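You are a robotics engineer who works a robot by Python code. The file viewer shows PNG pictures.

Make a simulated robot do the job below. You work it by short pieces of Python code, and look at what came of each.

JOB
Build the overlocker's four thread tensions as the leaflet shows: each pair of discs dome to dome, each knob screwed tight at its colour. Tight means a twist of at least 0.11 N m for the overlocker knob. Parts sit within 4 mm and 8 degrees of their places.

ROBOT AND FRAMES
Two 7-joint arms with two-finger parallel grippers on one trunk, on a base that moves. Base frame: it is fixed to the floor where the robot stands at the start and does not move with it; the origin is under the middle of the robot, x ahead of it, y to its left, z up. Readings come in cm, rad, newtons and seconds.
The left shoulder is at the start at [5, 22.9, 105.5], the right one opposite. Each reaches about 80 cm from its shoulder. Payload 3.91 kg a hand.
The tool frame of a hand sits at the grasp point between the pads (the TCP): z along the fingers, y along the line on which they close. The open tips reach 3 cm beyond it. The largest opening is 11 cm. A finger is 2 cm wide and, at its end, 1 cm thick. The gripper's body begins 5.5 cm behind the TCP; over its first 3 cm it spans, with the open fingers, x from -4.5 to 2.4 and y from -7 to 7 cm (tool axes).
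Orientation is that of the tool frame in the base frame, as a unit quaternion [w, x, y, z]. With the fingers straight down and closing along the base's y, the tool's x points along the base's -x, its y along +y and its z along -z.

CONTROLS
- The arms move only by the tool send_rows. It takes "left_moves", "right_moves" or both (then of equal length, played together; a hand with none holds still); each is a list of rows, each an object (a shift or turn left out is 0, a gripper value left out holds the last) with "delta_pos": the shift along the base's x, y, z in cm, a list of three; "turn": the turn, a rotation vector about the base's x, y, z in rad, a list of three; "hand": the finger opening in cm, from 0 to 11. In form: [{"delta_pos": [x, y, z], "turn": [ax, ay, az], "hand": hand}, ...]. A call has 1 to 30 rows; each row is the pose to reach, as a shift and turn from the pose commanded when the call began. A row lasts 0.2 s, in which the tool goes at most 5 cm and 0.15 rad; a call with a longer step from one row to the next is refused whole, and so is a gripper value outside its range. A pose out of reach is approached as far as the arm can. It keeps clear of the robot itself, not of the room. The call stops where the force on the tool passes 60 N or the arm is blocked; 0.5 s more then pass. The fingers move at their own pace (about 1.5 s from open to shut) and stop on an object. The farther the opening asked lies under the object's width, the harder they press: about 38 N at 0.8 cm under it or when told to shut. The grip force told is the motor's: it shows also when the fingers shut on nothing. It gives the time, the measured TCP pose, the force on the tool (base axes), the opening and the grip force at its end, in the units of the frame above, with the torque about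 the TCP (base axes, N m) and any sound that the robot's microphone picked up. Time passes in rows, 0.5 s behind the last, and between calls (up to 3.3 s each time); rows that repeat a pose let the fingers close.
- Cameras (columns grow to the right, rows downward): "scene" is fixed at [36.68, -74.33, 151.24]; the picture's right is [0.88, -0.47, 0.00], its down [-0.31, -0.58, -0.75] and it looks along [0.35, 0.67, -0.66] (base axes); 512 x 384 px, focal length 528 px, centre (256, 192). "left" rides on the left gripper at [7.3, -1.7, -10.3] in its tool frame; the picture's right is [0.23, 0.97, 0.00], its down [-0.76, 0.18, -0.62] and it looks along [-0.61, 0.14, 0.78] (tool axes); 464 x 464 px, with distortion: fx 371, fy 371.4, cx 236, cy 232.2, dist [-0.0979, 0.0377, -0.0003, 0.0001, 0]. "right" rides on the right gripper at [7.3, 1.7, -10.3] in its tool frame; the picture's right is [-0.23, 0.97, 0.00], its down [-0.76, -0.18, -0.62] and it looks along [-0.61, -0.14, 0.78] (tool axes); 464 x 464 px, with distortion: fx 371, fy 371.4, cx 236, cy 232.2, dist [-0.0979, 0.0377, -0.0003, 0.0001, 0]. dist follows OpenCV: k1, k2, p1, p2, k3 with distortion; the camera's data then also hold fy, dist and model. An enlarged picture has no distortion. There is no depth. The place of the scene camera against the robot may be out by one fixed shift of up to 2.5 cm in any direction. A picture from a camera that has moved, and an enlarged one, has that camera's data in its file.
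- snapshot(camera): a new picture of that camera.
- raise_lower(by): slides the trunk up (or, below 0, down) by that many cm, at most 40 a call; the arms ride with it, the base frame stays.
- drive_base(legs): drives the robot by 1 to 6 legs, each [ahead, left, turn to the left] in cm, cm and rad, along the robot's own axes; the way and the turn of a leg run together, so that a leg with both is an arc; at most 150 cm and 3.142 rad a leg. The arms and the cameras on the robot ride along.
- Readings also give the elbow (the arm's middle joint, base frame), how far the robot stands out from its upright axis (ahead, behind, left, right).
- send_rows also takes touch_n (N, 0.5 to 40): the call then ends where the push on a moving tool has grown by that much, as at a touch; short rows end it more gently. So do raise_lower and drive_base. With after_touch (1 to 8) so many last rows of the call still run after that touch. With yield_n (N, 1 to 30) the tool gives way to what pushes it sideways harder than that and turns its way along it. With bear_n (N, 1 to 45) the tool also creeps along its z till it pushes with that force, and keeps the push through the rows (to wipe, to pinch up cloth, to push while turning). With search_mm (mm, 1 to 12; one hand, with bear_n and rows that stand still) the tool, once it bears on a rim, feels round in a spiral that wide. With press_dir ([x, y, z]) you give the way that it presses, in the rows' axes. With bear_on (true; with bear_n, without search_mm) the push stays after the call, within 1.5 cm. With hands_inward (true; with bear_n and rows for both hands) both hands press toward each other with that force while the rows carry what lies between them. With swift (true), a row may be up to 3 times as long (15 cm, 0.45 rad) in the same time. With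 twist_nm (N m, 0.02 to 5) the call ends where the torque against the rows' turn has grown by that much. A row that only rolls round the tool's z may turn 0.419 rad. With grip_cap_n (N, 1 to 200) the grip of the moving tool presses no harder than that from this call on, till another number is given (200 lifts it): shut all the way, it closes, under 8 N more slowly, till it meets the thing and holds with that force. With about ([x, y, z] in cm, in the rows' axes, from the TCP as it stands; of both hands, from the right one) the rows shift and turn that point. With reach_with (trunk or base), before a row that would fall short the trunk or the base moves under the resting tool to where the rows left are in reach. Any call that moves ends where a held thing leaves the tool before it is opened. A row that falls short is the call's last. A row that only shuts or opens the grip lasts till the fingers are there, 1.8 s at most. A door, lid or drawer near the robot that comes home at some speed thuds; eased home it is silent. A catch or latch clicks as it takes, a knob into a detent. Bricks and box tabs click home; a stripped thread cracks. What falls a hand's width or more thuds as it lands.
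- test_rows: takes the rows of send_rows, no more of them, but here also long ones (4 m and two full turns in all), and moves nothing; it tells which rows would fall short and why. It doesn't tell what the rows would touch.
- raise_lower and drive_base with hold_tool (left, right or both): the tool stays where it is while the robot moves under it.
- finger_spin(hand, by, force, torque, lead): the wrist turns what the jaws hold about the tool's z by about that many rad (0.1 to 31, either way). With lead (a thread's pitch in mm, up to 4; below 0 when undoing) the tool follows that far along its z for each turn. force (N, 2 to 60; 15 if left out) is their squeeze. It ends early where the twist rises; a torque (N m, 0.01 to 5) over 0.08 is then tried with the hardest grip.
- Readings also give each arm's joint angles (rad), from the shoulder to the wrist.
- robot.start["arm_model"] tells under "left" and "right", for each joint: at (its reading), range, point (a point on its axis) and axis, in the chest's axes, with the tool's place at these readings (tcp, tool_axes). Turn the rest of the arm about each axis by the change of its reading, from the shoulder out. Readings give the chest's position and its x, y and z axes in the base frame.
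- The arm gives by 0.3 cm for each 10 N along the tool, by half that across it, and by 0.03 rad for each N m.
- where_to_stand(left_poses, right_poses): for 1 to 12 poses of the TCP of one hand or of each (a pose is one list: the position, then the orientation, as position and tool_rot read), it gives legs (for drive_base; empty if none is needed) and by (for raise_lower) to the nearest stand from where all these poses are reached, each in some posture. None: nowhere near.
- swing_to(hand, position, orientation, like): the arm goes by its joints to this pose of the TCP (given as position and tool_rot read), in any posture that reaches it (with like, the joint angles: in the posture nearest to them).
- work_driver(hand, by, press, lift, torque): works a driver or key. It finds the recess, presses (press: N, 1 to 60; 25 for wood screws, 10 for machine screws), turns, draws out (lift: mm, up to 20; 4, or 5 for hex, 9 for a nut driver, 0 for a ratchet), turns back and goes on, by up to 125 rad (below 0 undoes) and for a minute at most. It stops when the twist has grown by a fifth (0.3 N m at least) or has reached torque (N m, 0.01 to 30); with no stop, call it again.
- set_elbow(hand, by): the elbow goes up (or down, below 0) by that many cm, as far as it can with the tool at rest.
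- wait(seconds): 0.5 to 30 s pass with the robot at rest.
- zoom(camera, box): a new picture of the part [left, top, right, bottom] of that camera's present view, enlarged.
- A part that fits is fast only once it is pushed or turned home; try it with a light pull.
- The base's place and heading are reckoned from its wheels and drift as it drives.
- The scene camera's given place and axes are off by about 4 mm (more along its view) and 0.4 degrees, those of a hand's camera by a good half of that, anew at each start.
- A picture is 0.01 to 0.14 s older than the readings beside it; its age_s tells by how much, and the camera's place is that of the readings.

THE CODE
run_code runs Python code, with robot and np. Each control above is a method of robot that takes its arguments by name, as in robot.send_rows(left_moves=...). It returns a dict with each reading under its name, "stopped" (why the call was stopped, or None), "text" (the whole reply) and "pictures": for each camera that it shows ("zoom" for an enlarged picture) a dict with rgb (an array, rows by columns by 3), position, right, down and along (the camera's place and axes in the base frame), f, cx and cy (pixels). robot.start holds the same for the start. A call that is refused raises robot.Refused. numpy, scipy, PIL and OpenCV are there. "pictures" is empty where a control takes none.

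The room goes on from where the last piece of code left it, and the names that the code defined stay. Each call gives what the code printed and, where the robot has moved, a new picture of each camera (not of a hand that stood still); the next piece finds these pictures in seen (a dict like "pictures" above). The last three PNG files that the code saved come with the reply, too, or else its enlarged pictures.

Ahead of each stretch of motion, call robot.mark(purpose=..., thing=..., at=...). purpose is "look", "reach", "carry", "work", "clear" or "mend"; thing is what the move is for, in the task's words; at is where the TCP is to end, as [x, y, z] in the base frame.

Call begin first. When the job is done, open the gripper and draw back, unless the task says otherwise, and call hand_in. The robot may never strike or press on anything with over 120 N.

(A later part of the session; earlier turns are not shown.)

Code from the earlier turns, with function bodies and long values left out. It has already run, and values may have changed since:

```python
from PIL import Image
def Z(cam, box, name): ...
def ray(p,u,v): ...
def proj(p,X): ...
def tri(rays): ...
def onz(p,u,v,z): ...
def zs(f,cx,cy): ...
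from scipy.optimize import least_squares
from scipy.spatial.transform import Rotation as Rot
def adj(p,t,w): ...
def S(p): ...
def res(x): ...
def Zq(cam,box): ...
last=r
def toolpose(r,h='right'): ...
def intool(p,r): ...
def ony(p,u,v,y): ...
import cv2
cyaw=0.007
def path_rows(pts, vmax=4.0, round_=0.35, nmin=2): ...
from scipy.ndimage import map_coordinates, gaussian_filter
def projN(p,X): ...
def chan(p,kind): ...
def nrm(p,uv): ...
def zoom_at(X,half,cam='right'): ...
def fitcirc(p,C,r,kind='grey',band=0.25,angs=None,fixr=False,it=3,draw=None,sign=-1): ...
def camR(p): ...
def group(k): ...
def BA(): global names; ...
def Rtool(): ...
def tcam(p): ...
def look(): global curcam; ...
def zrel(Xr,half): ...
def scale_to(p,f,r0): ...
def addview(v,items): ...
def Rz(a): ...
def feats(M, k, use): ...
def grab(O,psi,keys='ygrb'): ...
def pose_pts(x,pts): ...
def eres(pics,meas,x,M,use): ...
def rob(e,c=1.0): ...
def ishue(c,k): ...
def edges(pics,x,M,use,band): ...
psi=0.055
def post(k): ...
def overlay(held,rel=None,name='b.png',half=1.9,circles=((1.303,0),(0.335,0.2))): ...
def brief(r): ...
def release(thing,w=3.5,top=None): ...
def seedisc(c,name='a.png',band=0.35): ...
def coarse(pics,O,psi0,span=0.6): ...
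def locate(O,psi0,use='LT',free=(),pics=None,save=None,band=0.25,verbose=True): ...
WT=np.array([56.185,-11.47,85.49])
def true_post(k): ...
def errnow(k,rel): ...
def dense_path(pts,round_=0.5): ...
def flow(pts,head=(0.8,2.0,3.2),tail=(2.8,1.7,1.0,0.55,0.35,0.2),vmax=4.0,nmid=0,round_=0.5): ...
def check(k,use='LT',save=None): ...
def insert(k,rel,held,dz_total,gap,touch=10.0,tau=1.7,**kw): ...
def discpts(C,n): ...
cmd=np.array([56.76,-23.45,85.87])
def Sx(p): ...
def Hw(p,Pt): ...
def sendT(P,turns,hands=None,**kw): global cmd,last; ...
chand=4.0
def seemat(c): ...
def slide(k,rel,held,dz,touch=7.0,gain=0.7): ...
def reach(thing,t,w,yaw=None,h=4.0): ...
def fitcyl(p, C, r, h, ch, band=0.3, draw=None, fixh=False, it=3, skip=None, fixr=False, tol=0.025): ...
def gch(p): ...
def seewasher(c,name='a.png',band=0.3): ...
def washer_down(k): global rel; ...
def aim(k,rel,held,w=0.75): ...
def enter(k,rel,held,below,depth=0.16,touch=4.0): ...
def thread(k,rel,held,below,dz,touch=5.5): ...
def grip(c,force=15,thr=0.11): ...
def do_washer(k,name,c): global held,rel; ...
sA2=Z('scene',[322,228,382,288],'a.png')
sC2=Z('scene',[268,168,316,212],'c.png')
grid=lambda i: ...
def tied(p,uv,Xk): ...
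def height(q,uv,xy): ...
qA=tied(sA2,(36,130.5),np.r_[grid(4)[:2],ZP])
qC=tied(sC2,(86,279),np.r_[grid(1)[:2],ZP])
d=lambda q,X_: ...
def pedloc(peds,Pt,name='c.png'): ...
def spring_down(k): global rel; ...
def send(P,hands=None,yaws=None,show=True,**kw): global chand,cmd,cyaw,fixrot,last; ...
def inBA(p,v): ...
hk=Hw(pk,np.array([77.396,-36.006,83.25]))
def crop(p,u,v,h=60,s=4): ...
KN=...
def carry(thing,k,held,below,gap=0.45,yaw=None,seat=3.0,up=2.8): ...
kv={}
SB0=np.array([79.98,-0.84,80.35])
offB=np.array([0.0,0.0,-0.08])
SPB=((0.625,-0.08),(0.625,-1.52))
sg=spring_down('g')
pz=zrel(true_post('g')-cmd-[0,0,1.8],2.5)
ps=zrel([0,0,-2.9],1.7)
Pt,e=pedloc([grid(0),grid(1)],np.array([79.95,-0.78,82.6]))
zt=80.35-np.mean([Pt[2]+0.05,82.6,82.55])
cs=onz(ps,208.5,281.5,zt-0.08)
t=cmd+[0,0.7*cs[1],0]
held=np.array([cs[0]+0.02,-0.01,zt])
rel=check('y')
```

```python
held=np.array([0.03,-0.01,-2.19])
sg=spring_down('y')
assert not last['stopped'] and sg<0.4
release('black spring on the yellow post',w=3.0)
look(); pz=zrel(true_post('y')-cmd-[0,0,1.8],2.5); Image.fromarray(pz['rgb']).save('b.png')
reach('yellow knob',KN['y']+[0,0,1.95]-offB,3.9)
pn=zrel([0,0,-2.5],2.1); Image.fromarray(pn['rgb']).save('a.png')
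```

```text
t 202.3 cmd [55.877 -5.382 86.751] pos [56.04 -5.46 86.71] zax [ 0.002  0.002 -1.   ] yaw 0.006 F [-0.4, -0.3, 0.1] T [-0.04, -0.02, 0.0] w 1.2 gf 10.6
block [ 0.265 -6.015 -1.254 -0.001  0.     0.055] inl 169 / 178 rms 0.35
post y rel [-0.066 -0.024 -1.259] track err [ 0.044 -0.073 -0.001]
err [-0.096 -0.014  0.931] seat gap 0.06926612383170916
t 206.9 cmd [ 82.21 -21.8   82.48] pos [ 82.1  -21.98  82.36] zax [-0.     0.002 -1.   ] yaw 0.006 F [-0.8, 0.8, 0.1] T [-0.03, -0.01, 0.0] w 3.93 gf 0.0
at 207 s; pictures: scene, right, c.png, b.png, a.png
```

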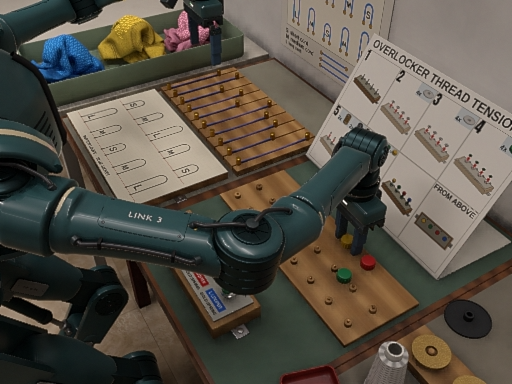

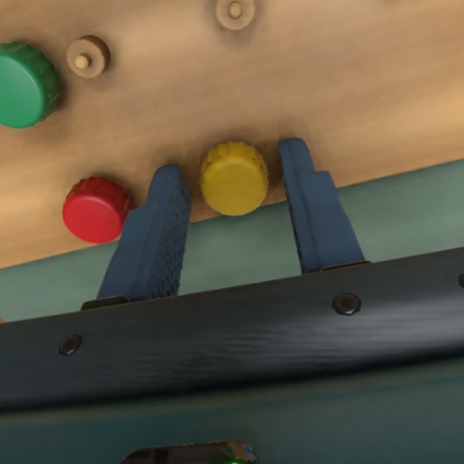

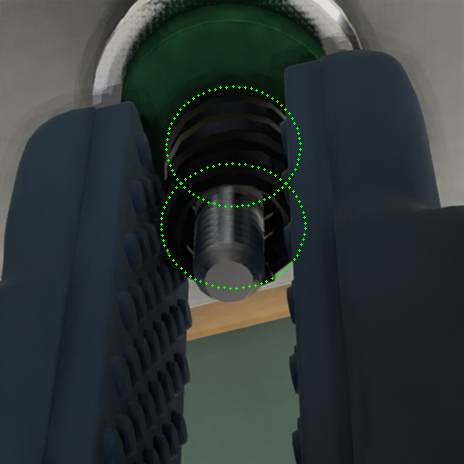

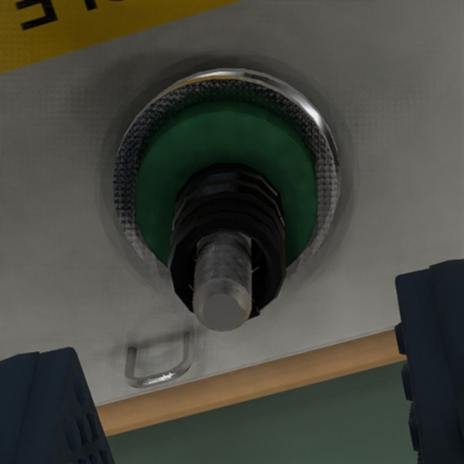

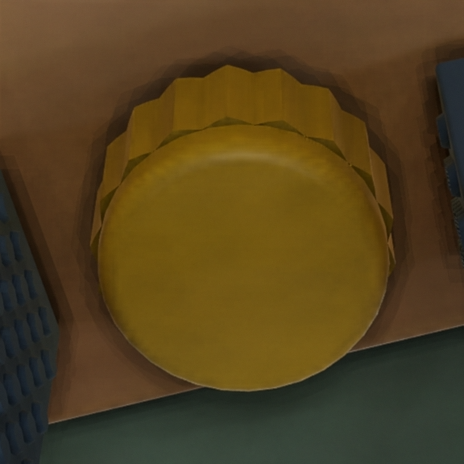

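```python
Pt,e=pedloc([grid(5),grid(4)],np.array([82.2,-21.88,82.35])); print(Pt,e)
def colch(p,k):
    a=p['rgb'].astype(float)+4; R_,G_,B_=a[...,0],a[...,1],a[...,2]
    c={'y':np.clip((G_-B_)/G_,0.3,0.8),'r':np.clip((R_-G_)/R_,0.3,0.75),'g':np.clip((G_-R_)/G_,-0.1,0.5),'b':np.clip((B_-R_)/B_,0,0.6)}[k]
    return gaussian_filter(c,0.8)
def cap_pts(p,C,R,rho,angs):
    # silhouette of the rounded top edge, top centre C
    out=[];nr=[]
    for a in angs:
        e=np.array([np.cos(a),np.sin(a),0]); c=C+(R-rho)*e-[0,0,rho]; v=c-p['position']
        d=np.array([v@e,v[2]]); L=np.linalg.norm(d); al=np.arctan2(d[1],d[0])+np.pi/2+np.arcsin(rho/L)
        al=np.clip(al,0,np.pi/2); n=np.cos(al)*e+np.array([0,0,np.sin(al)])
        out.append(c+rho*n); nr.append(e)
    return np.array(out),np.array(nr)
def fitcap(p,C,k,R=1.3,rho=0.25,band=0.3,span=1.35,draw=None,fixR=False):
    ch=colch(p,k); C=np.array(C,float); v=C-p['position']; a0=np.arctan2(v[1],v[0]); angs=a0+np.linspace(-span,span,70)
    for it in range(3):
        b=band/(1+1.5*it); ts=np.linspace(-b,b,61); pts,nr=cap_pts(p,C,R,rho,angs); M=[];A=[]
        for a,q,e in zip(angs,pts,nr):
            uv=projN(p,q+ts[:,None]*e)-0.5
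            if uv.min()<1 or uv[:,0].max()>ch.shape[1]-2 or uv[:,1].max()>ch.shape[0]-2: continue
            g=-np.gradient(map_coordinates(ch,[uv[:,1],uv[:,0]],order=1)); i=np.argmax(g)
            if i<2 or i>58 or g[i]<1e-4: continue
            w=np.clip(g[max(0,i-6):i+7]-0.5*g[i],0,None); M.append(q+e*(w*ts[max(0,i-6):i+7]).sum()/w.sum()); A.append(a)
        M=np.array(M); A=np.array(A)
        def f(x):
            pp,nn=cap_pts(p,np.r_[x[:2],C[2]],R if fixR else x[2],rho,A)
            m=p['position']+(M-p['position'])*((pp[:,2]-p['position'][2])/(M[:,2]-p['position'][2]))[:,None]
            return ((m-pp)*nn).sum(1)
        s=least_squares(f,np.r_[C[:2],R],loss='cauchy',f_scale=0.012); C[:2]=s.x[:2]; R=R if fixR else s.x[2]
    e_=f(s.x); good=np.abs(e_)<0.025
    if draw is not None:
        for q,gd in zip(projN(p,M),good): cv2.circle(draw,(int(q[0]),int(q[1])),1,(0,255,255) if gd else (255,0,255),-1)
    return dict(C=C,r=round(float(R),4),n=int(good.sum()),rms=round(float(np.sqrt(np.mean(e_[good]**2))),4))
ims=[];fits={}
Pt=Pt+[0,0,0.05]
hy=Hw(pn,Pt); hr=Hw(zrel(KN['r']-[0,0,0.6]-Pt,2.1),Pt)
for nm,p,k in (('y now',hy,'y'),('r now',hr,'r'),('y side',kv['y'],'y'),('r side',kv['r'],'r'),('b',kv['b'],'b'),('g',hk,'g'),('y scene',qA|{'rgb':sA2['rgb']},'y'),('r scene',qA|{'rgb':sA2['rgb']},'r'),('g scene',qA|{'rgb':sA2['rgb']},'g'),('b scene',qC|{'rgb':sC2['rgb']},'b')):
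    im=p['rgb'].copy(); f=fitcap(p,KN[k],k,draw=im,band=0.35); print(nm,f); fits[nm]=(p,f)
    if im.shape[0]==464: ims.append(im)
Image.fromarray(np.vstack([np.hstack(ims[:3]),np.hstack(ims[3:6])])).save('a.png')
rr=lambda nm:(fits[nm][0]['position'],(fits[nm][1]['C']-fits[nm][0]['position'])/np.linalg.norm(fits[nm][1]['C']-fits[nm][0]['position']))
for a,b in (('y now','y scene'),('r now','r scene'),('b','b scene'),('y now','y side'),('r now','r side')): print(a,b,tri([rr(a),rr(b)]))
```

```text
{'C': array([-5.535, -3.813, -2.8  ]), 'r': 0.6472, 'n': 81, 'rms': 0.0064, 'uv': array([216.135, 219.915])}
{'C': array([-5.88,  1.45, -2.8 ]), 'r': 0.651, 'n': 33, 'rms': 0.0119, 'uv': array([228.694,  41.087])}
[ 82.369 -21.889  82.178] [np.float64(0.02561539487263054), np.float64(0.02561539487261224)]
y now {'C': array([ 82.413, -21.831,  80.45 ]), 'r': 1.2711, 'n': 70, 'rms': 0.0021}
r now {'C': array([ 82.564, -27.888,  80.45 ]), 'r': 1.2807, 'n': 70, 'rms': 0.0021}
y side {'C': array([ 82.291, -21.966,  80.45 ]), 'r': 1.2895, 'n': 68, 'rms': 0.0046}
r side {'C': array([ 82.434, -28.039,  80.45 ]), 'r': 1.2882, 'n': 70, 'rms': 0.0021}
b {'C': array([80.971, -7.42 , 80.45 ]), 'r': 1.2779, 'n': 70, 'rms': 0.002}
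g {'C': array([ 77.033, -28.207,  80.45 ]), 'r': 1.2813, 'n': 70, 'rms': 0.0022}
y scene {'C': array([ 82.416, -21.655,  80.45 ]), 'r': 1.2206, 'n': 44, 'rms': 0.0114}
r scene {'C': array([ 82.504, -27.694,  80.45 ]), 'r': 1.2652, 'n': 69, 'rms': 0.0059}
g scene {'C': array([ 77.006, -28.173,  80.45 ]), 'r': 1.2692, 'n': 70, 'rms': 0.007}
b scene {'C': array([80.943, -7.216, 80.45 ]), 'r': 1.2651, 'n': 70, 'rms': 0.0042}
y now y scene (array([ 82.287, -21.803,  80.652]), [np.float64(0.0036235146181139597), np.float64(0.003623514618128444)])
r now r scene (array([ 82.439, -27.783,  80.599]), [np.float64(0.028109666903142552), np.float64(0.028109666903134232)])
b b scene (array([80.875, -7.33 , 80.576]), [np.float64(0.01020313920254968), np.float64(0.010203139202494915)])
y now y side (array([ 81.973, -21.733,  81.183]), [np.float64(0.00375678696977763), np.float64(0.0037567869697669016)])
r now r side (array([ 82.041, -27.349,  81.318]), [np.float64(0.014402382344732357), np.float64(0.014402382344722095)])
at 207 s; pictures: c.png, a.png
```

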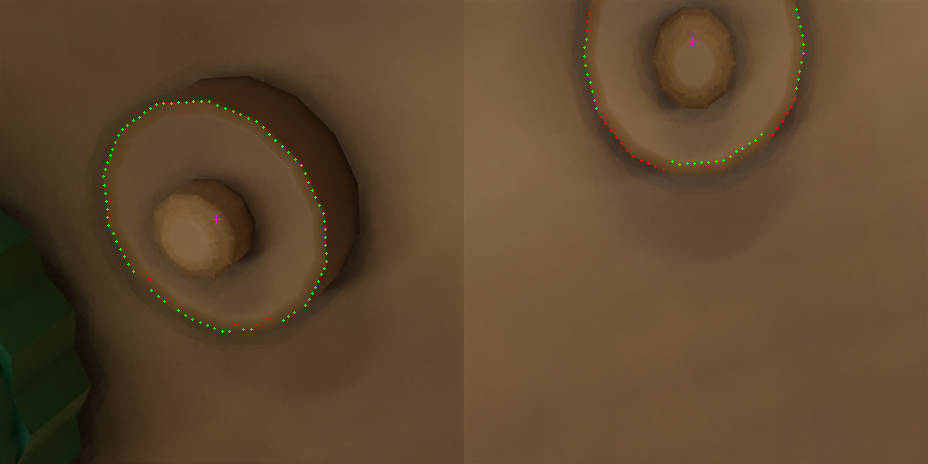

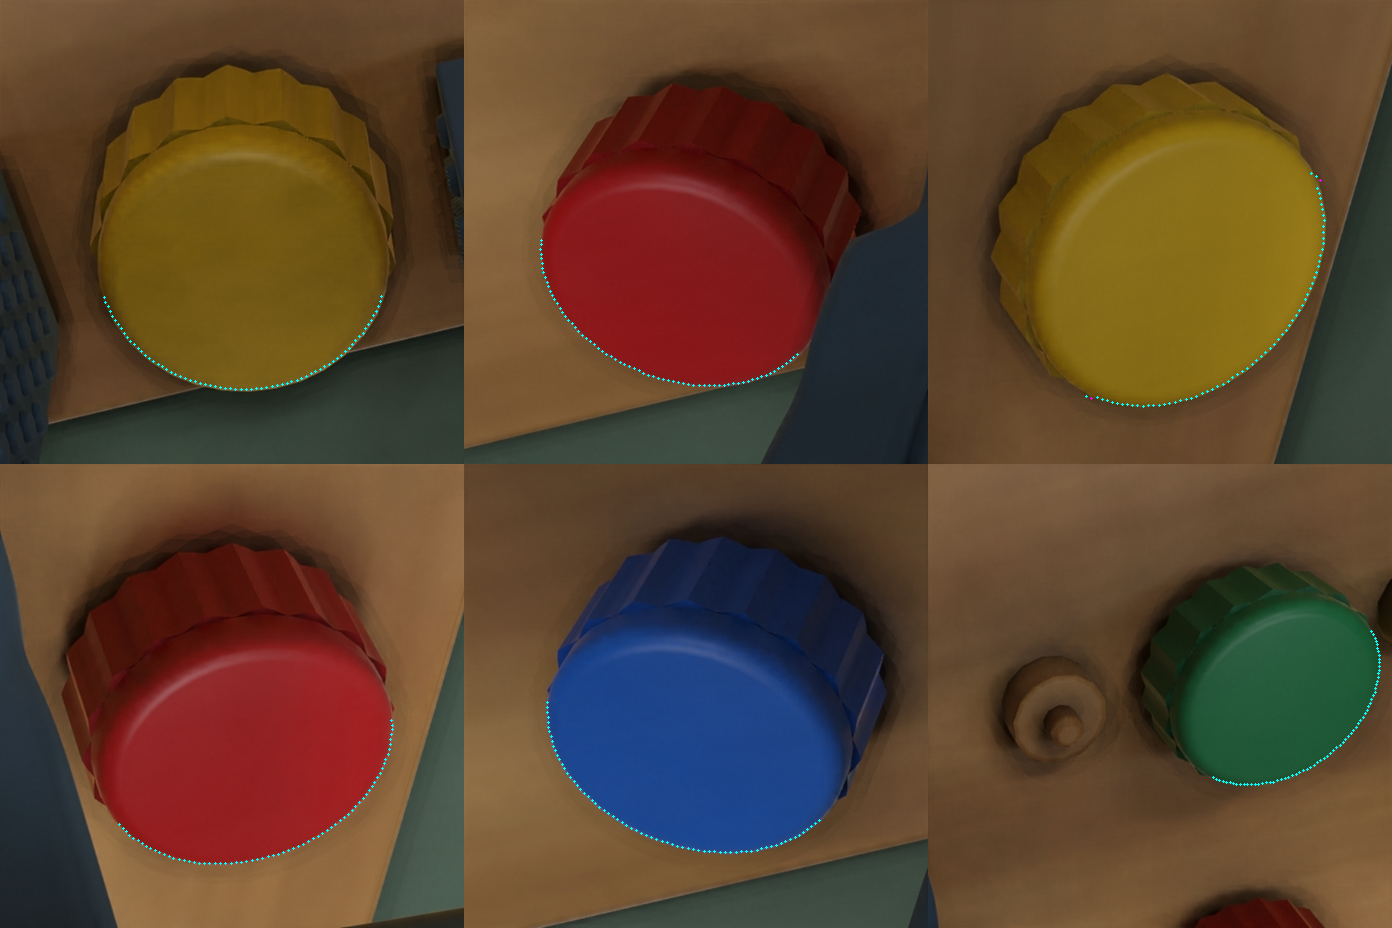

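```python
RK=1.266
for k in KN: KN[k][2]=80.58
KN['y'][:2]=[82.29,-21.8]; KN['r'][:2]=[82.43,-27.77]; KN['b'][:2]=[80.87,-7.35]; KN['g'][:2]=[76.95,-28.26]
def seeknob(c,k,name='a.png',band=0.3,span=1.3,fixR=False):
    p=zrel(np.array(c)-[0,0,0.5],2.1); im=p['rgb'].copy()
    f=fitcap(p,c,k,R=RK,draw=im,band=band,span=span,fixR=fixR); c2=scale_to(p,f,RK); print('knob',c2,f['r'],f['n'],f['rms'])
    Image.fromarray(im).save(name); return c2
c=seeknob([0,0.06,-1.75],'y')
grip(c,force=22)
held=seeknob([c[0],0,c[2]],'y',span=1.0)
print('kept',np.array([c[0],-0.005,c[2]]))
carry('yellow knob onto the yellow post','y',held,1.8,gap=0.45,seat=1.2)
rel=check('y',use='L'); print('err',rel-held,'gap',held[2]-1.8-rel[2])
h2=seeknob(held,'y',span=1.0,name='b.png')
zz=Z('scene',[160,185,210,235],'c.png')
```

```text
knob [ 0.016  0.065 -1.732] 1.2679 70 0.0021
t 208.2 cmd [ 82.21 -21.8   82.48] pos [ 82.07 -22.    82.37] zax [-0.     0.002 -1.   ] yaw 0.006 F [0.1, -0.1, 0.4] T [0.02, 0.02, -0.02] w 2.59 gf 22.2
knob [ 0.038 -0.013 -1.73 ] 1.2662 70 0.0031
kept [ 0.016 -0.005 -1.732]
t 211.7 cmd [55.857 -5.386 89.5  ] pos [55.85 -5.41 89.58] zax [-0.     0.002 -1.   ] yaw 0.006 F [0.2, 0.3, -0.4] T [0.02, 0.01, 0.01] w 2.59 gf 22.1
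block [ 0.431 -6.006 -4.04   0.    -0.     0.055] inl 151 / 151 rms 0.29
post y rel [ 0.1   -0.015 -4.039] track err [-0.102 -0.077  0.029]
err [ 0.062 -0.003 -2.309] gap 0.5087543551918783
knob [ 0.043 -0.014 -1.731] 1.2659 70 0.0025
c.png (384, 512, 3) {'position': array([ 36.68, -74.33, 151.24]), 'right': array([ 0.884, -0.467,  0.   ]), 'down': array([-0.307, -0.581, -0.754]), 'along': array([ 0.352,  0.667, -0.657]), 'f': 4051.3, 'cx': 801.3, 'cy': 53.8, 'age_s': 0.053, 'rgb': None}
at 212 s; pictures: scene, right, a.png, b.png, c.png
```

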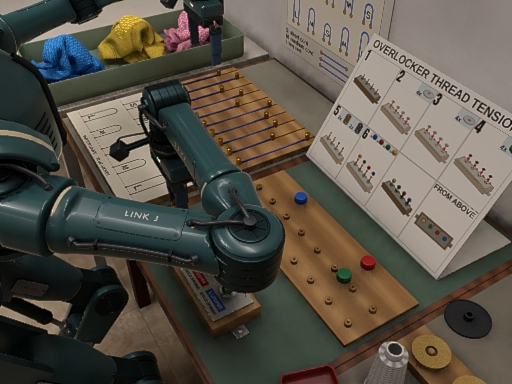

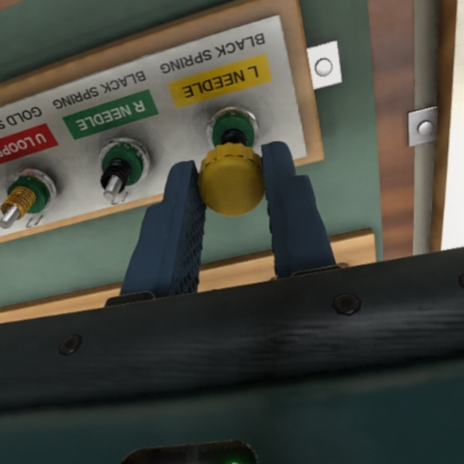

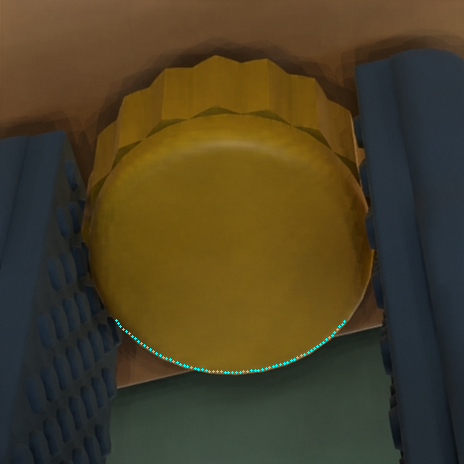

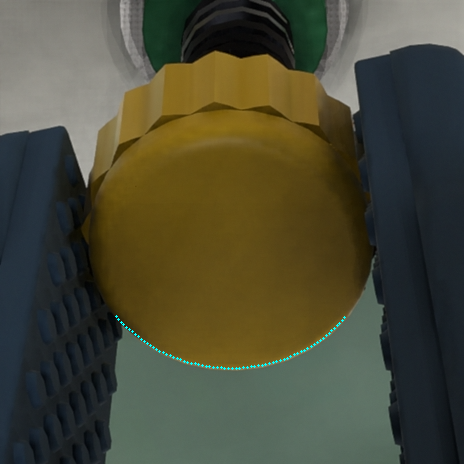

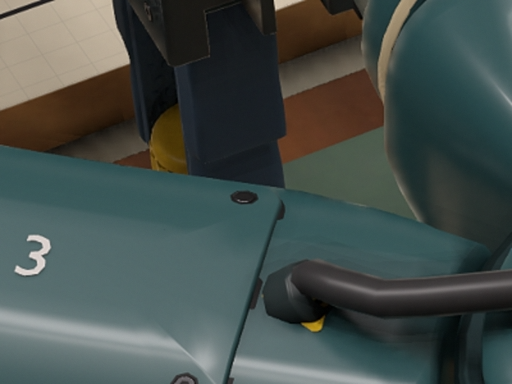

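```python
held=np.array([0.04,-0.01,-1.73])
def knob_down(k,depth=1.2,touch=4.0):
    global rel
    g=held[2]-1.8-rel[2]; d=aim(k,rel,held)
    zs_=[max(0.02,g-0.25),g-0.06]+list(np.arange(g+0.1,g+depth+0.01,0.16))
    send([cmd+d-[0,0,z] for z in zs_],touch_n=touch)
    rel=check(k,use='L'); print('err',rel-held,'depth',-(held[2]-1.8-rel[2]))
knob_down('y')
h2=seeknob(held,'y',span=1.0,name='b.png')
print(last['text'])
```

```text
STOPPED stopped in row 9 (right hand): the force on the tool changed by as much as was asked; the commanded pose now lies on the row's line, as far 
t 214.1 cmd [55.863 -5.39  88.29 ] pos [55.85 -5.44 88.29] zax [ 0.  0. -1.] yaw 0.006 F [0.3, 0.0, -1.1] T [-0.03, 0.01, -0.01] w 2.59 gf 22.6
block [ 0.306 -6.005 -2.757  0.     0.     0.055] inl 146 / 146 rms 0.38
post y rel [-0.025 -0.014 -2.757] track err [ 0.017 -0.075 -0.043]
err [-0.065 -0.004 -1.027] depth 0.7732929236199073
knob [ 0.063 -0.02  -1.762] 1.2627 70 0.0019
t: 214.1
left_position: [77.44, 30.92, 98.69]
left_tool_rot: [0.0, -0.004, 1.0, 0.0]
left_contact_force: [0.4, 0.2, 0.3]
left_wrist_torque: [0.0, 0.02, 0.01]
left_gripper_width: 11.01
left_finger_force: 0.1
left_joint angles: [1.485, 0.67, -1.105, 1.405, 1.428, -1.965, 0.691]
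left_elbow: [54.78, 46.98, 106.43]
right_position: [55.85, -5.44, 88.29]
right_tool_rot: [0.0, -0.003, 1.0, 0.0]
right_contact_force: [0.3, 0.0, -1.1]
right_wrist_torque: [-0.03, 0.01, -0.01]
right_gripper_width: 2.59
right_finger_force: 22.6
right_joint angles: [1.41, 0.71, -1.428, 2.302, -1.637, 1.677, -1.56]
right_elbow: [54.4, -35.47, 104.28]
right joints allow a turn about the tool's z of: [4.538, -1.396]
trunk travel left (down, up): [-29.8, 20.5]
robot x, y, heading: [24.46, 6.09, 0.007]
stands out: [57.9, 29.5, 48.0, 47.8]
chest position: [24.57, 6.09, 107.91]
chest axes: [[1.0, 0.0064, 0.0], [-0.0064, 1.0, 0.0], [0.0, 0.0, 1.0]]
stopped in row 9 (right hand): the force on the tool changed by as much as was asked; the commanded pose now lies on the row's line, as far along as the tool got
at 214 s; pictures: scene, right, b.png
```

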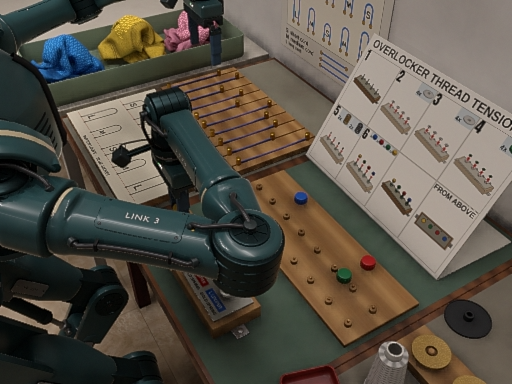

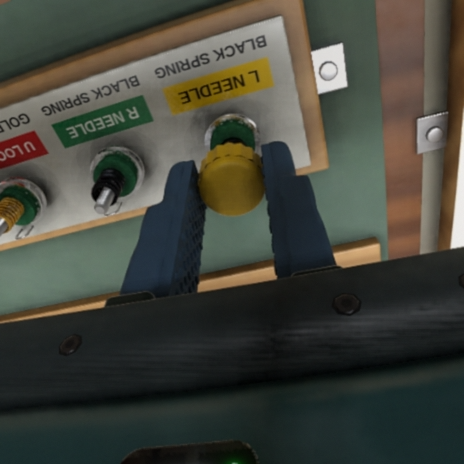

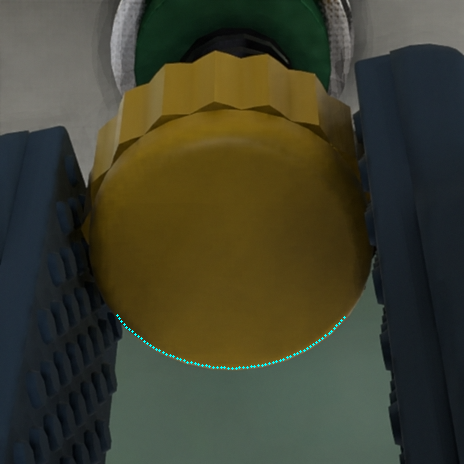

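```python
robot.mark(purpose='work',thing='yellow knob, screwed on its post',at=[float(a) for a in cmd-[0,0,0.5]])
def stroke(ang,bear=5.0,twist=0.1,d=(0,0,0)):
    global last,cmd,cyaw
    n=int(np.ceil(abs(ang)/0.4))
    rows=[{'turn':[0,0,-ang*(i+1)/n]} for i in range(n)]
    kw={}
    if bear: kw['bear_n']=bear
    if twist: kw['twist_nm']=twist
    r=robot.send_rows(right_moves=rows,**kw); last=r
    P,R=toolpose(r); cmd=np.r_[cmd[:2],P[2]]; cyaw=cyaw-ang if not r['stopped'] else cyaw
    print(r['stopped']); brief(r); print([l for l in r['text'].split('\n') if 'allow' in l]); return r
try:
    stroke(4.4)
except robot.Refused as e:
    print('refused',e)
```

```text
None
t 217.1 cmd [55.863 -5.39  88.28 ] pos [55.86 -5.34 88.28] zax [-0.     0.003 -1.   ] yaw 1.892 F [-3.0, 1.5, 2.7] T [-0.05, -0.03, 0.01] w 2.59 gf 22.4
["right joints allow a turn about the tool's z of: [0.175, -5.76]"]
at 217 s; pictures: scene, right
```

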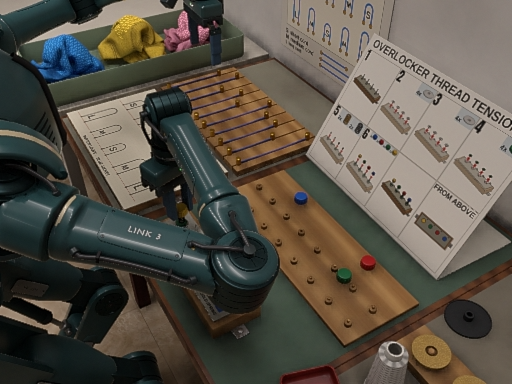

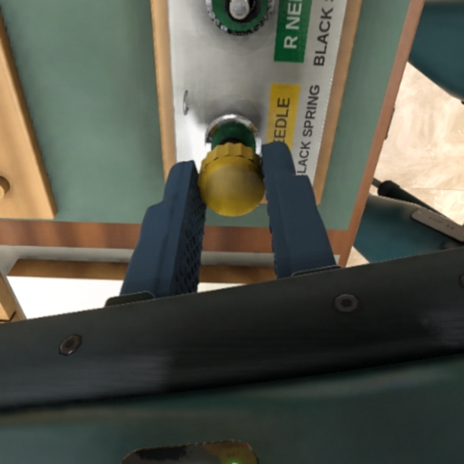

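```python
rel=check('y',use='L',save='a.png')
h2=seeknob(Rz(cyaw)@held,'y',span=1.0,name='b.png'); print('err',rel-h2,'depth',-(h2[2]-1.8-rel[2]), 'knob top over tip',h2[2]-rel[2])
zz=Z('scene',[160,190,204,234],'c.png')
```

```text
block [ 0.341 -6.009 -2.665 -0.    -0.     0.054] inl 57 / 57 rms 0.37
post y rel [ 0.018 -0.018 -2.665] track err [-0.027 -0.071 -0.125]
knob [ 0.002  0.035 -1.706] 1.2685 70 0.0021
err [ 0.016 -0.053 -0.959] depth 0.8414979234016498 knob top over tip 0.9585020765983501
c.png (384, 512, 3) {'position': array([ 36.68, -74.33, 151.24]), 'right': array([ 0.884, -0.467,  0.   ]), 'down': array([-0.307, -0.581, -0.754]), 'along': array([ 0.352,  0.667, -0.657]), 'f': 4603.8, 'cx': 901.8, 'cy': 17.5, 'age_s': 0.06, 'rgb': None}
at 217 s; pictures: a.png, b.png, c.png
```

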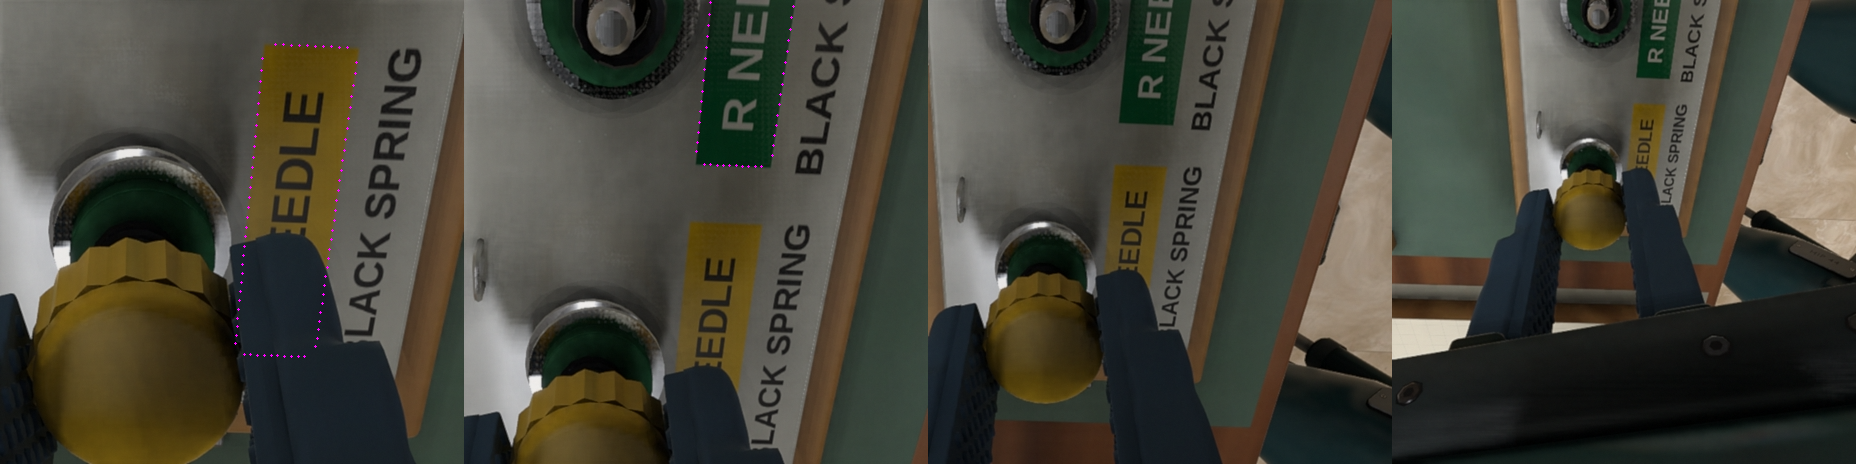

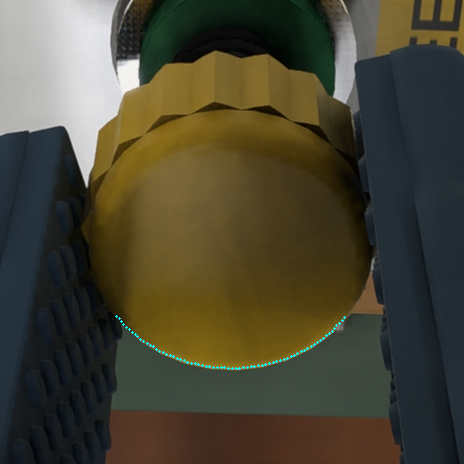

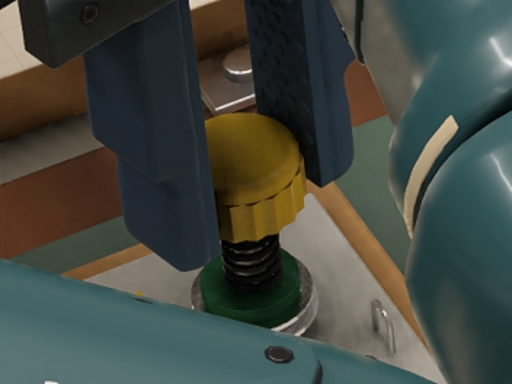

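```python
def yawnow(r=None):
    R=toolpose(last if r is None else r)[1]; return np.arctan2(-R[1,0],-R[0,0])
def spin(by,lead=1.0,torque=0.16,force=20):
    global last,cmd,cyaw
    r=robot.finger_spin(hand='right',by=by,force=force,torque=torque,lead=lead); last=r
    cmd=np.array(r['right_position'],float); cyaw=yawnow()
    print(r['stopped']); brief(r); print([l for l in r['text'].split('\n') if 'allow' in l]); return r
def knobstate(k,guess):
    rel=check(k,use='L')
    h=seeknob(rel+[0,0,guess],k,span=1.0,name='b.png'); print('knob - post',h-rel); return (h-rel)[2]
spin(12.6)
kh=knobstate('y',0.75)
```

```text
None
t 270.1 cmd [55.97 -5.5  87.98] pos [55.97 -5.5  87.98] zax [-0.012 -0.016 -1.   ] yaw -1.287 F [0.4, -0.3, 0.3] T [-0.03, -0.04, -0.04] w 3.99 gf 0.1
  > fingers rolled: 12.601
  > strokes: 6
[]
block [ 0.29  -6.009 -2.421  0.001  0.     0.054] inl 106 / 128 rms 1.08
post y rel [-0.035 -0.018 -2.414] track err [-0.08   0.039 -0.076]
knob [-0.032 -0.155 -1.724] 1.2596 70 0.0021
knob - post [ 0.003 -0.136  0.69 ]
at 270 s; pictures: scene, right, b.png
```

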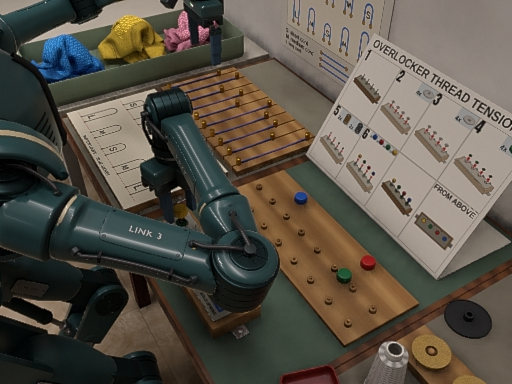

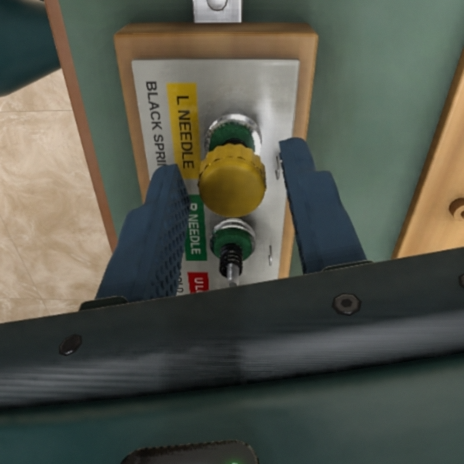

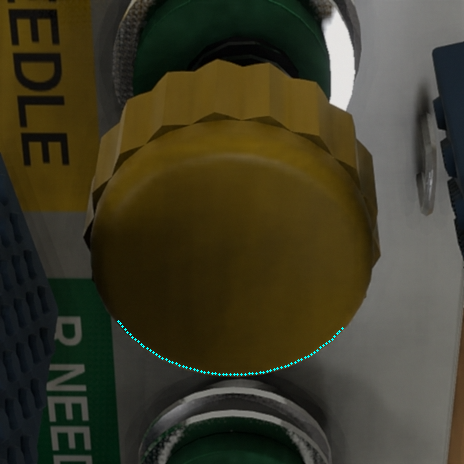

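```python
zz0=zz
zz=Zq('scene',[160,190,204,234])
Image.fromarray(np.hstack([zz0['rgb'],zz['rgb']])).save('c.png')
x,_,_=locate(WT-np.array(last['right_position']),psi,use='L',save='a.png')
print(last['text'])
```

```text
block [ 0.287 -6.013 -2.434  0.001  0.     0.054] inl 101 / 128 rms 0.97
t: 270.1
left_position: [77.44, 30.92, 98.7]
left_tool_rot: [0.0, -0.004, 1.0, 0.0]
left_contact_force: [-0.2, -0.1, -0.4]
left_mean force: [0.06, -0.12, -0.05]
left_wrist_torque: [0.02, -0.01, 0.0]
left_gripper_width: 11.01
left_finger_force: 0.0
left_joint angles: [1.485, 0.668, -1.105, 1.405, 1.428, -1.965, 0.691]
left_elbow: [54.64, 47.06, 106.87]
right_position: [55.97, -5.5, 87.98]
right_tool_rot: [0.0, 0.6, 0.8, -0.01]
right_contact_force: [0.4, -0.3, 0.3]
right_mean force: [-0.11, -0.24, 0.05]
right_wrist_torque: [-0.03, -0.04, -0.04]
right_gripper_width: 3.99
right_finger_force: 0.1
right_joint angles: [1.227, 0.663, -1.257, 2.286, -1.702, 1.838, -0.281]
right_elbow: [53.99, -34.2, 99.7]
trunk travel left (down, up): [-29.8, 20.5]
robot x, y, heading: [24.46, 6.09, 0.007]
stands out: [57.9, 29.5, 48.0, 47.1]
chest position: [24.58, 6.09, 107.92]
chest axes: [[1.0, 0.0063, 0.0], [-0.0063, 1.0, 0.0], [0.0, 0.0, 1.0]]
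fingers rolled: 12.601
strokes: 6
at 270 s; pictures: c.png, a.png
```

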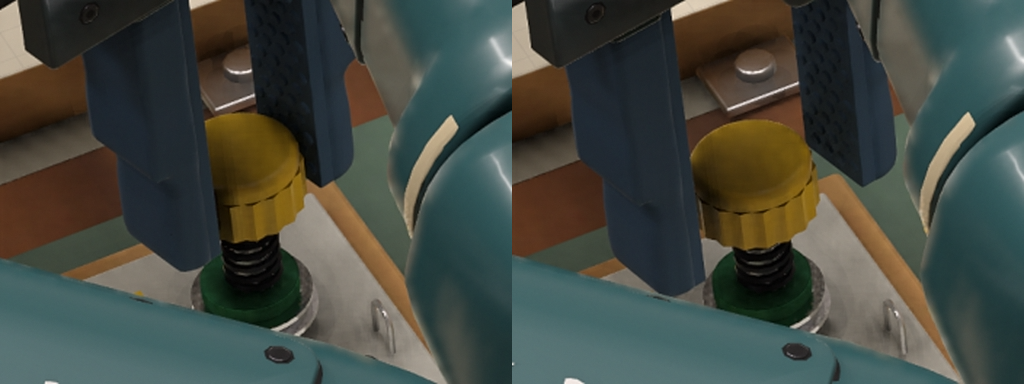

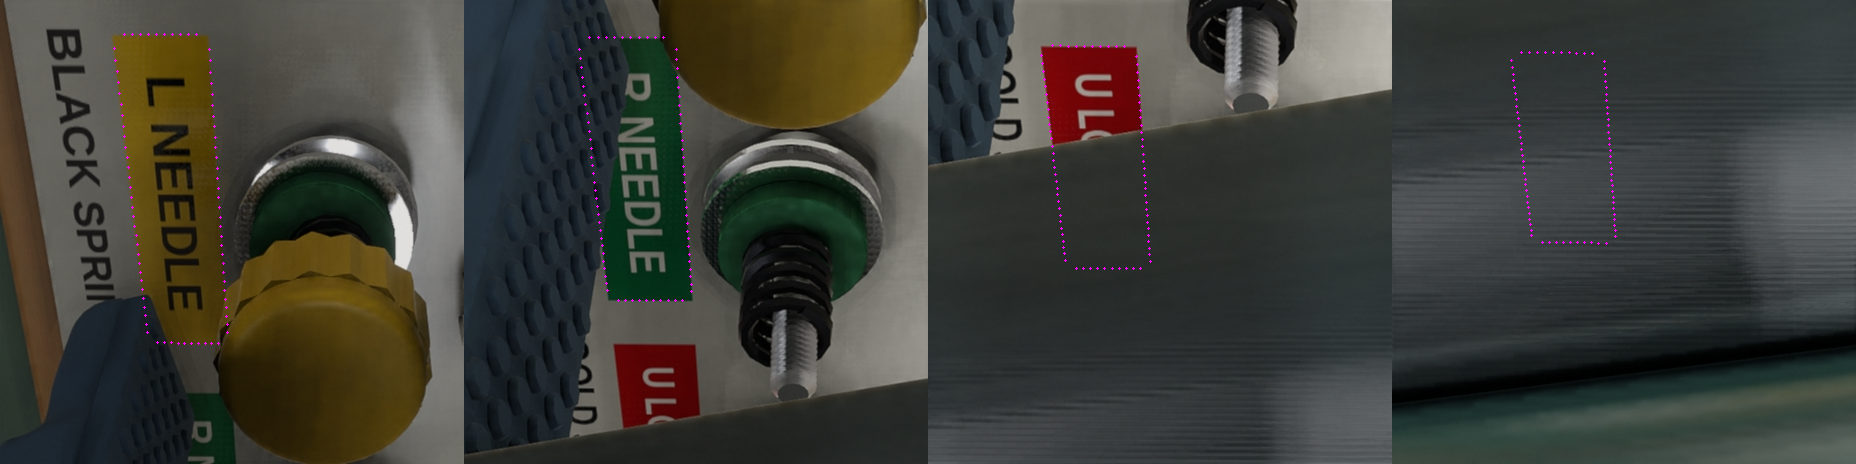

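```python
spin(31,torque=0.16)
print(last['text'][-400:])
zz1=zz; zz=Zq('scene',[160,190,204,234])
Image.fromarray(np.hstack([zz1['rgb'],zz['rgb']])).save('c.png')
```

```text
the twist at the wrist rose to the torque asked for
t 305.0 cmd [55.96 -5.47 87.76] pos [55.96 -5.47 87.76] zax [-0.019 -0.018 -1.   ] yaw -2.758 F [0.5, 0.0, -0.3] T [0.03, 0.02, 0.0] w 4.09 gf 0.1
  > fingers rolled: 8.674
  > strokes: 5
  > stopped: the twist at the wrist rose to the torque asked for
[]
, -1.178, 2.283, -1.728, 1.902, 1.176]
right_elbow: [53.78, -33.82, 97.89]
trunk travel left (down, up): [-29.8, 20.5]
robot x, y, heading: [24.46, 6.09, 0.007]
stands out: [57.9, 29.5, 48.0, 46.7]
chest position: [24.58, 6.09, 107.92]
chest axes: [[1.0, 0.0063, 0.0], [-0.0063, 1.0, 0.0], [0.0, 0.0, 1.0]]
fingers rolled: 8.674
strokes: 5
stopped: the twist at the wrist rose to the torque asked for
at 305 s; pictures: scene, right, c.png
```

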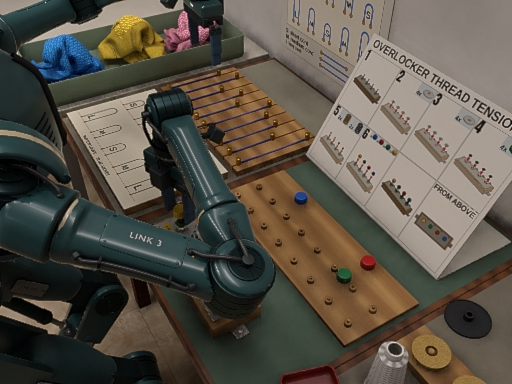

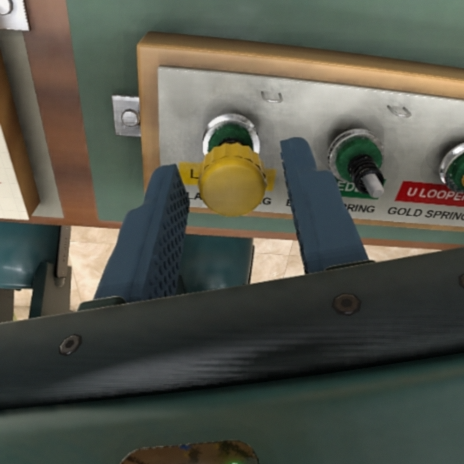

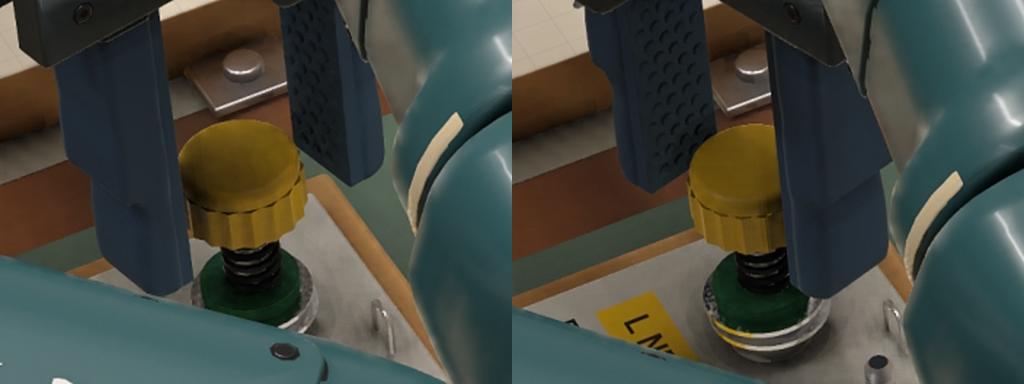

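```python
def Rvert(yaw): return Rz(yaw)@np.diag([-1.,1.,-1.])
def send_up(P,yaw1,hands,i0=0,i1=None,show=True,**kw):
    # rows that also bring the tool upright and to yaw1, from the measured pose
    global cmd,cyaw,last,chand
    R0=Rtool() if last['pictures'] else toolpose(last)[1]; y0=cyaw
    tilt=Rot.from_matrix(R0@Rvert(y0).T).as_rotvec(); tilt[2]=0
    n=len(P); i1=n-1 if i1 is None else i1; rows=[]
    for i,p in enumerate(P):
        a=np.clip((i-i0+1)/(i1-i0+1),0,1)
        Ri=Rot.from_rotvec(tilt*(1-a))*Rot.from_matrix(Rvert(y0+(yaw1-y0)*a)); Rs=Rot.from_rotvec(tilt)*Rot.from_matrix(Rvert(y0))
        rows.append({'delta_pos':[float(x) for x in p-cmd],'turn':[float(x) for x in (Ri*Rs.inv()).as_rotvec()],'hand':float(hands)})
    r=robot.send_rows(right_moves=rows,**kw); last=r; chand=hands
    if r['stopped']: print('STOPPED',r['stopped']); cmd=np.array(r['right_position'],float); cyaw=yawnow()
    else: cmd=np.array(P[-1],float); cyaw=yaw1
    if show: brief(r)
    return r
def knobheight(k,guess=0.6,name='b.png'):
    rel=check(k,use='L'); p=zrel(rel+[0,0,guess-0.5],2.1); im=p['rgb'].copy()
    f=fitcap(p,rel+[0,0,guess],k,R=RK,draw=im,span=1.0,fixR=True); Image.fromarray(im).save(name)
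    o=p['position']; d=f['C']-o; s_=(rel[:2]-o[:2])@d[:2]/(d[:2]@d[:2]); Xk=o+s_*d
    print('knob',k,'top over tip %.3f'%(Xk[2]-rel[2]),'side',(Xk-rel)[:2],f['n']); return Xk[2]-rel[2]
def leave(thing,yaw1,w=3.9):
    t=np.r_[cmd[:2],WT[2]+0.7+3.14+1.3]
    robot.mark(purpose='clear',thing=thing,at=[float(a) for a in t])
    P=[cmd+(t-cmd)*a for a in (0.15,0.45,0.8,1.0)]
    d=np.clip(yaw1-cyaw,-0.5,0.5)
    return send_up(P,cyaw+d,w)
look()
leave('yellow knob',-1.15)
print(last['right_elbow'])
reach('green knob',KN['g']+[0,0,1.8]-offB,3.9,yaw=-1.15)
print(last['right_elbow'])
c=seeknob([0,0,-1.75],'g')
```

```text
t 306.2 cmd [55.96 -5.47 90.63] pos [55.74 -5.53 90.68] zax [-0.    -0.004 -1.   ] yaw -2.253 F [-0.3, -0.1, -0.1] T [-0.01, 0.02, 0.01] w 3.92 gf 0.1
[54.71, -34.8, 103.44]
t 309.4 cmd [ 76.95 -28.26  82.46] pos [ 76.98 -28.13  82.44] zax [ 0.004 -0.    -1.   ] yaw -1.150 F [0.0, 0.9, -0.9] T [0.03, -0.05, -0.02] w 3.92 gf 0.0
[49.57, -39.97, 102.48]
knob [-0.163 -0.248 -1.904] 1.25 70 0.0024
at 309 s; pictures: scene, right, a.png
```

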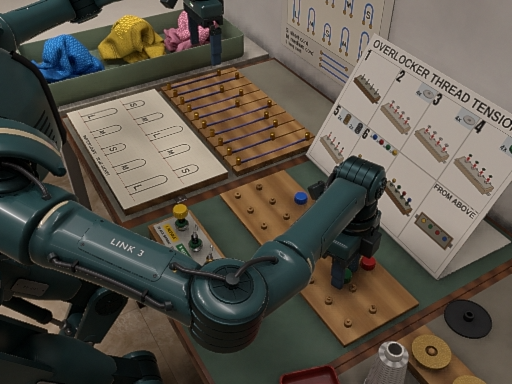

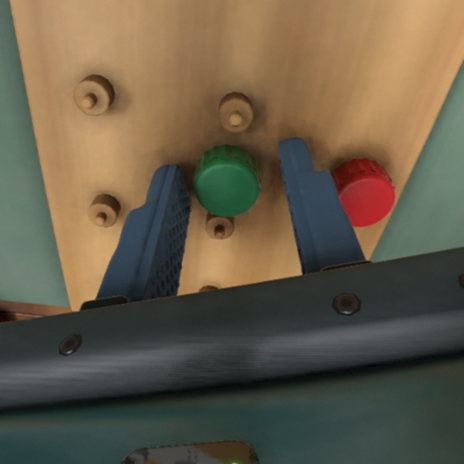

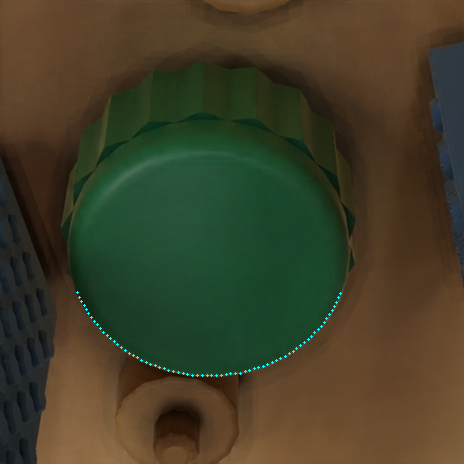

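```python
def grip_knob(c,k):
    if np.hypot(*c[:2])>0.13 or abs(c[2]+1.75)>0.2:
        t=cmd+np.r_[0.8*c[:2],0.7*(c[2]+1.75)]; send([t,t],hands=[None,0],grip_cap_n=22); g=np.array([0.2*c[0],0.2*c[1],-1.78])
    else: send([cmd],hands=[0],grip_cap_n=22); g=c
    look(); h=seeknob(g,k,span=1.0); h0=Rz(-yawnow())@h; print('held',h0); return h0
held=grip_knob(c,'g'); held[1]=-0.01
carry('green knob onto the green post','g',held,1.8,gap=0.45,seat=1.2,yaw=0.007)
rel=check('g',use='L'); print('err',rel-held,'gap',held[2]-1.8-rel[2])
h2=seeknob(held,'g',span=1.0,name='b.png')
p=zrel(true_post('y')-cmd+[0,0,-0.6],2.6); im=p['rgb'].copy()
ry=rel+Rz(psi)@np.array([0,6,0]); f=fitcap(p,ry+[0,0,0.6],'y',R=RK,draw=im,span=1.0,fixR=True); Image.fromarray(im).save('c.png')
o=p['position']; d=f['C']-o; s_=(ry[:2]-o[:2])@d[:2]/(d[:2]@d[:2]); print('yellow knob',o+s_*d-ry,f)
```

```text
t 310.8 cmd [ 76.82  -28.458  82.352] pos [ 76.86 -28.43  82.32] zax [ 0.004 -0.    -1.   ] yaw -1.150 F [-0.1, 0.5, -0.8] T [0.01, -0.02, 0.01] w 2.58 gf 22.3
knob [-0.033 -0.002 -1.818] 1.262 70 0.0024
held [-0.011 -0.031 -1.818]
t 314.1 cmd [ 56.236 -11.38   89.588] pos [ 56.08 -11.32  89.34] zax [ 0.002 -0.002 -1.   ] yaw 0.002 F [-0.5, 0.4, 0.3] T [-0.03, -0.02, 0.03] w 2.58 gf 22.4
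block [ 0.125 -0.136 -3.995 -0.    -0.     0.053] inl 290 / 290 rms 0.40
post g rel [ 0.125 -0.136 -3.995] track err [-0.176  0.046 -0.103]
err [ 0.136 -0.126 -2.177] gap 0.3770478778653841
knob [-0.169 -0.011 -1.618] 1.2873 70 0.0049
yellow knob [ 0.001 -0.002  0.76 ] {'C': array([-0.12 ,  5.9  , -3.395]), 'r': 1.266, 'n': 70, 'rms': 0.0024}
at 314 s; pictures: scene, right, a.png, b.png, c.png
```

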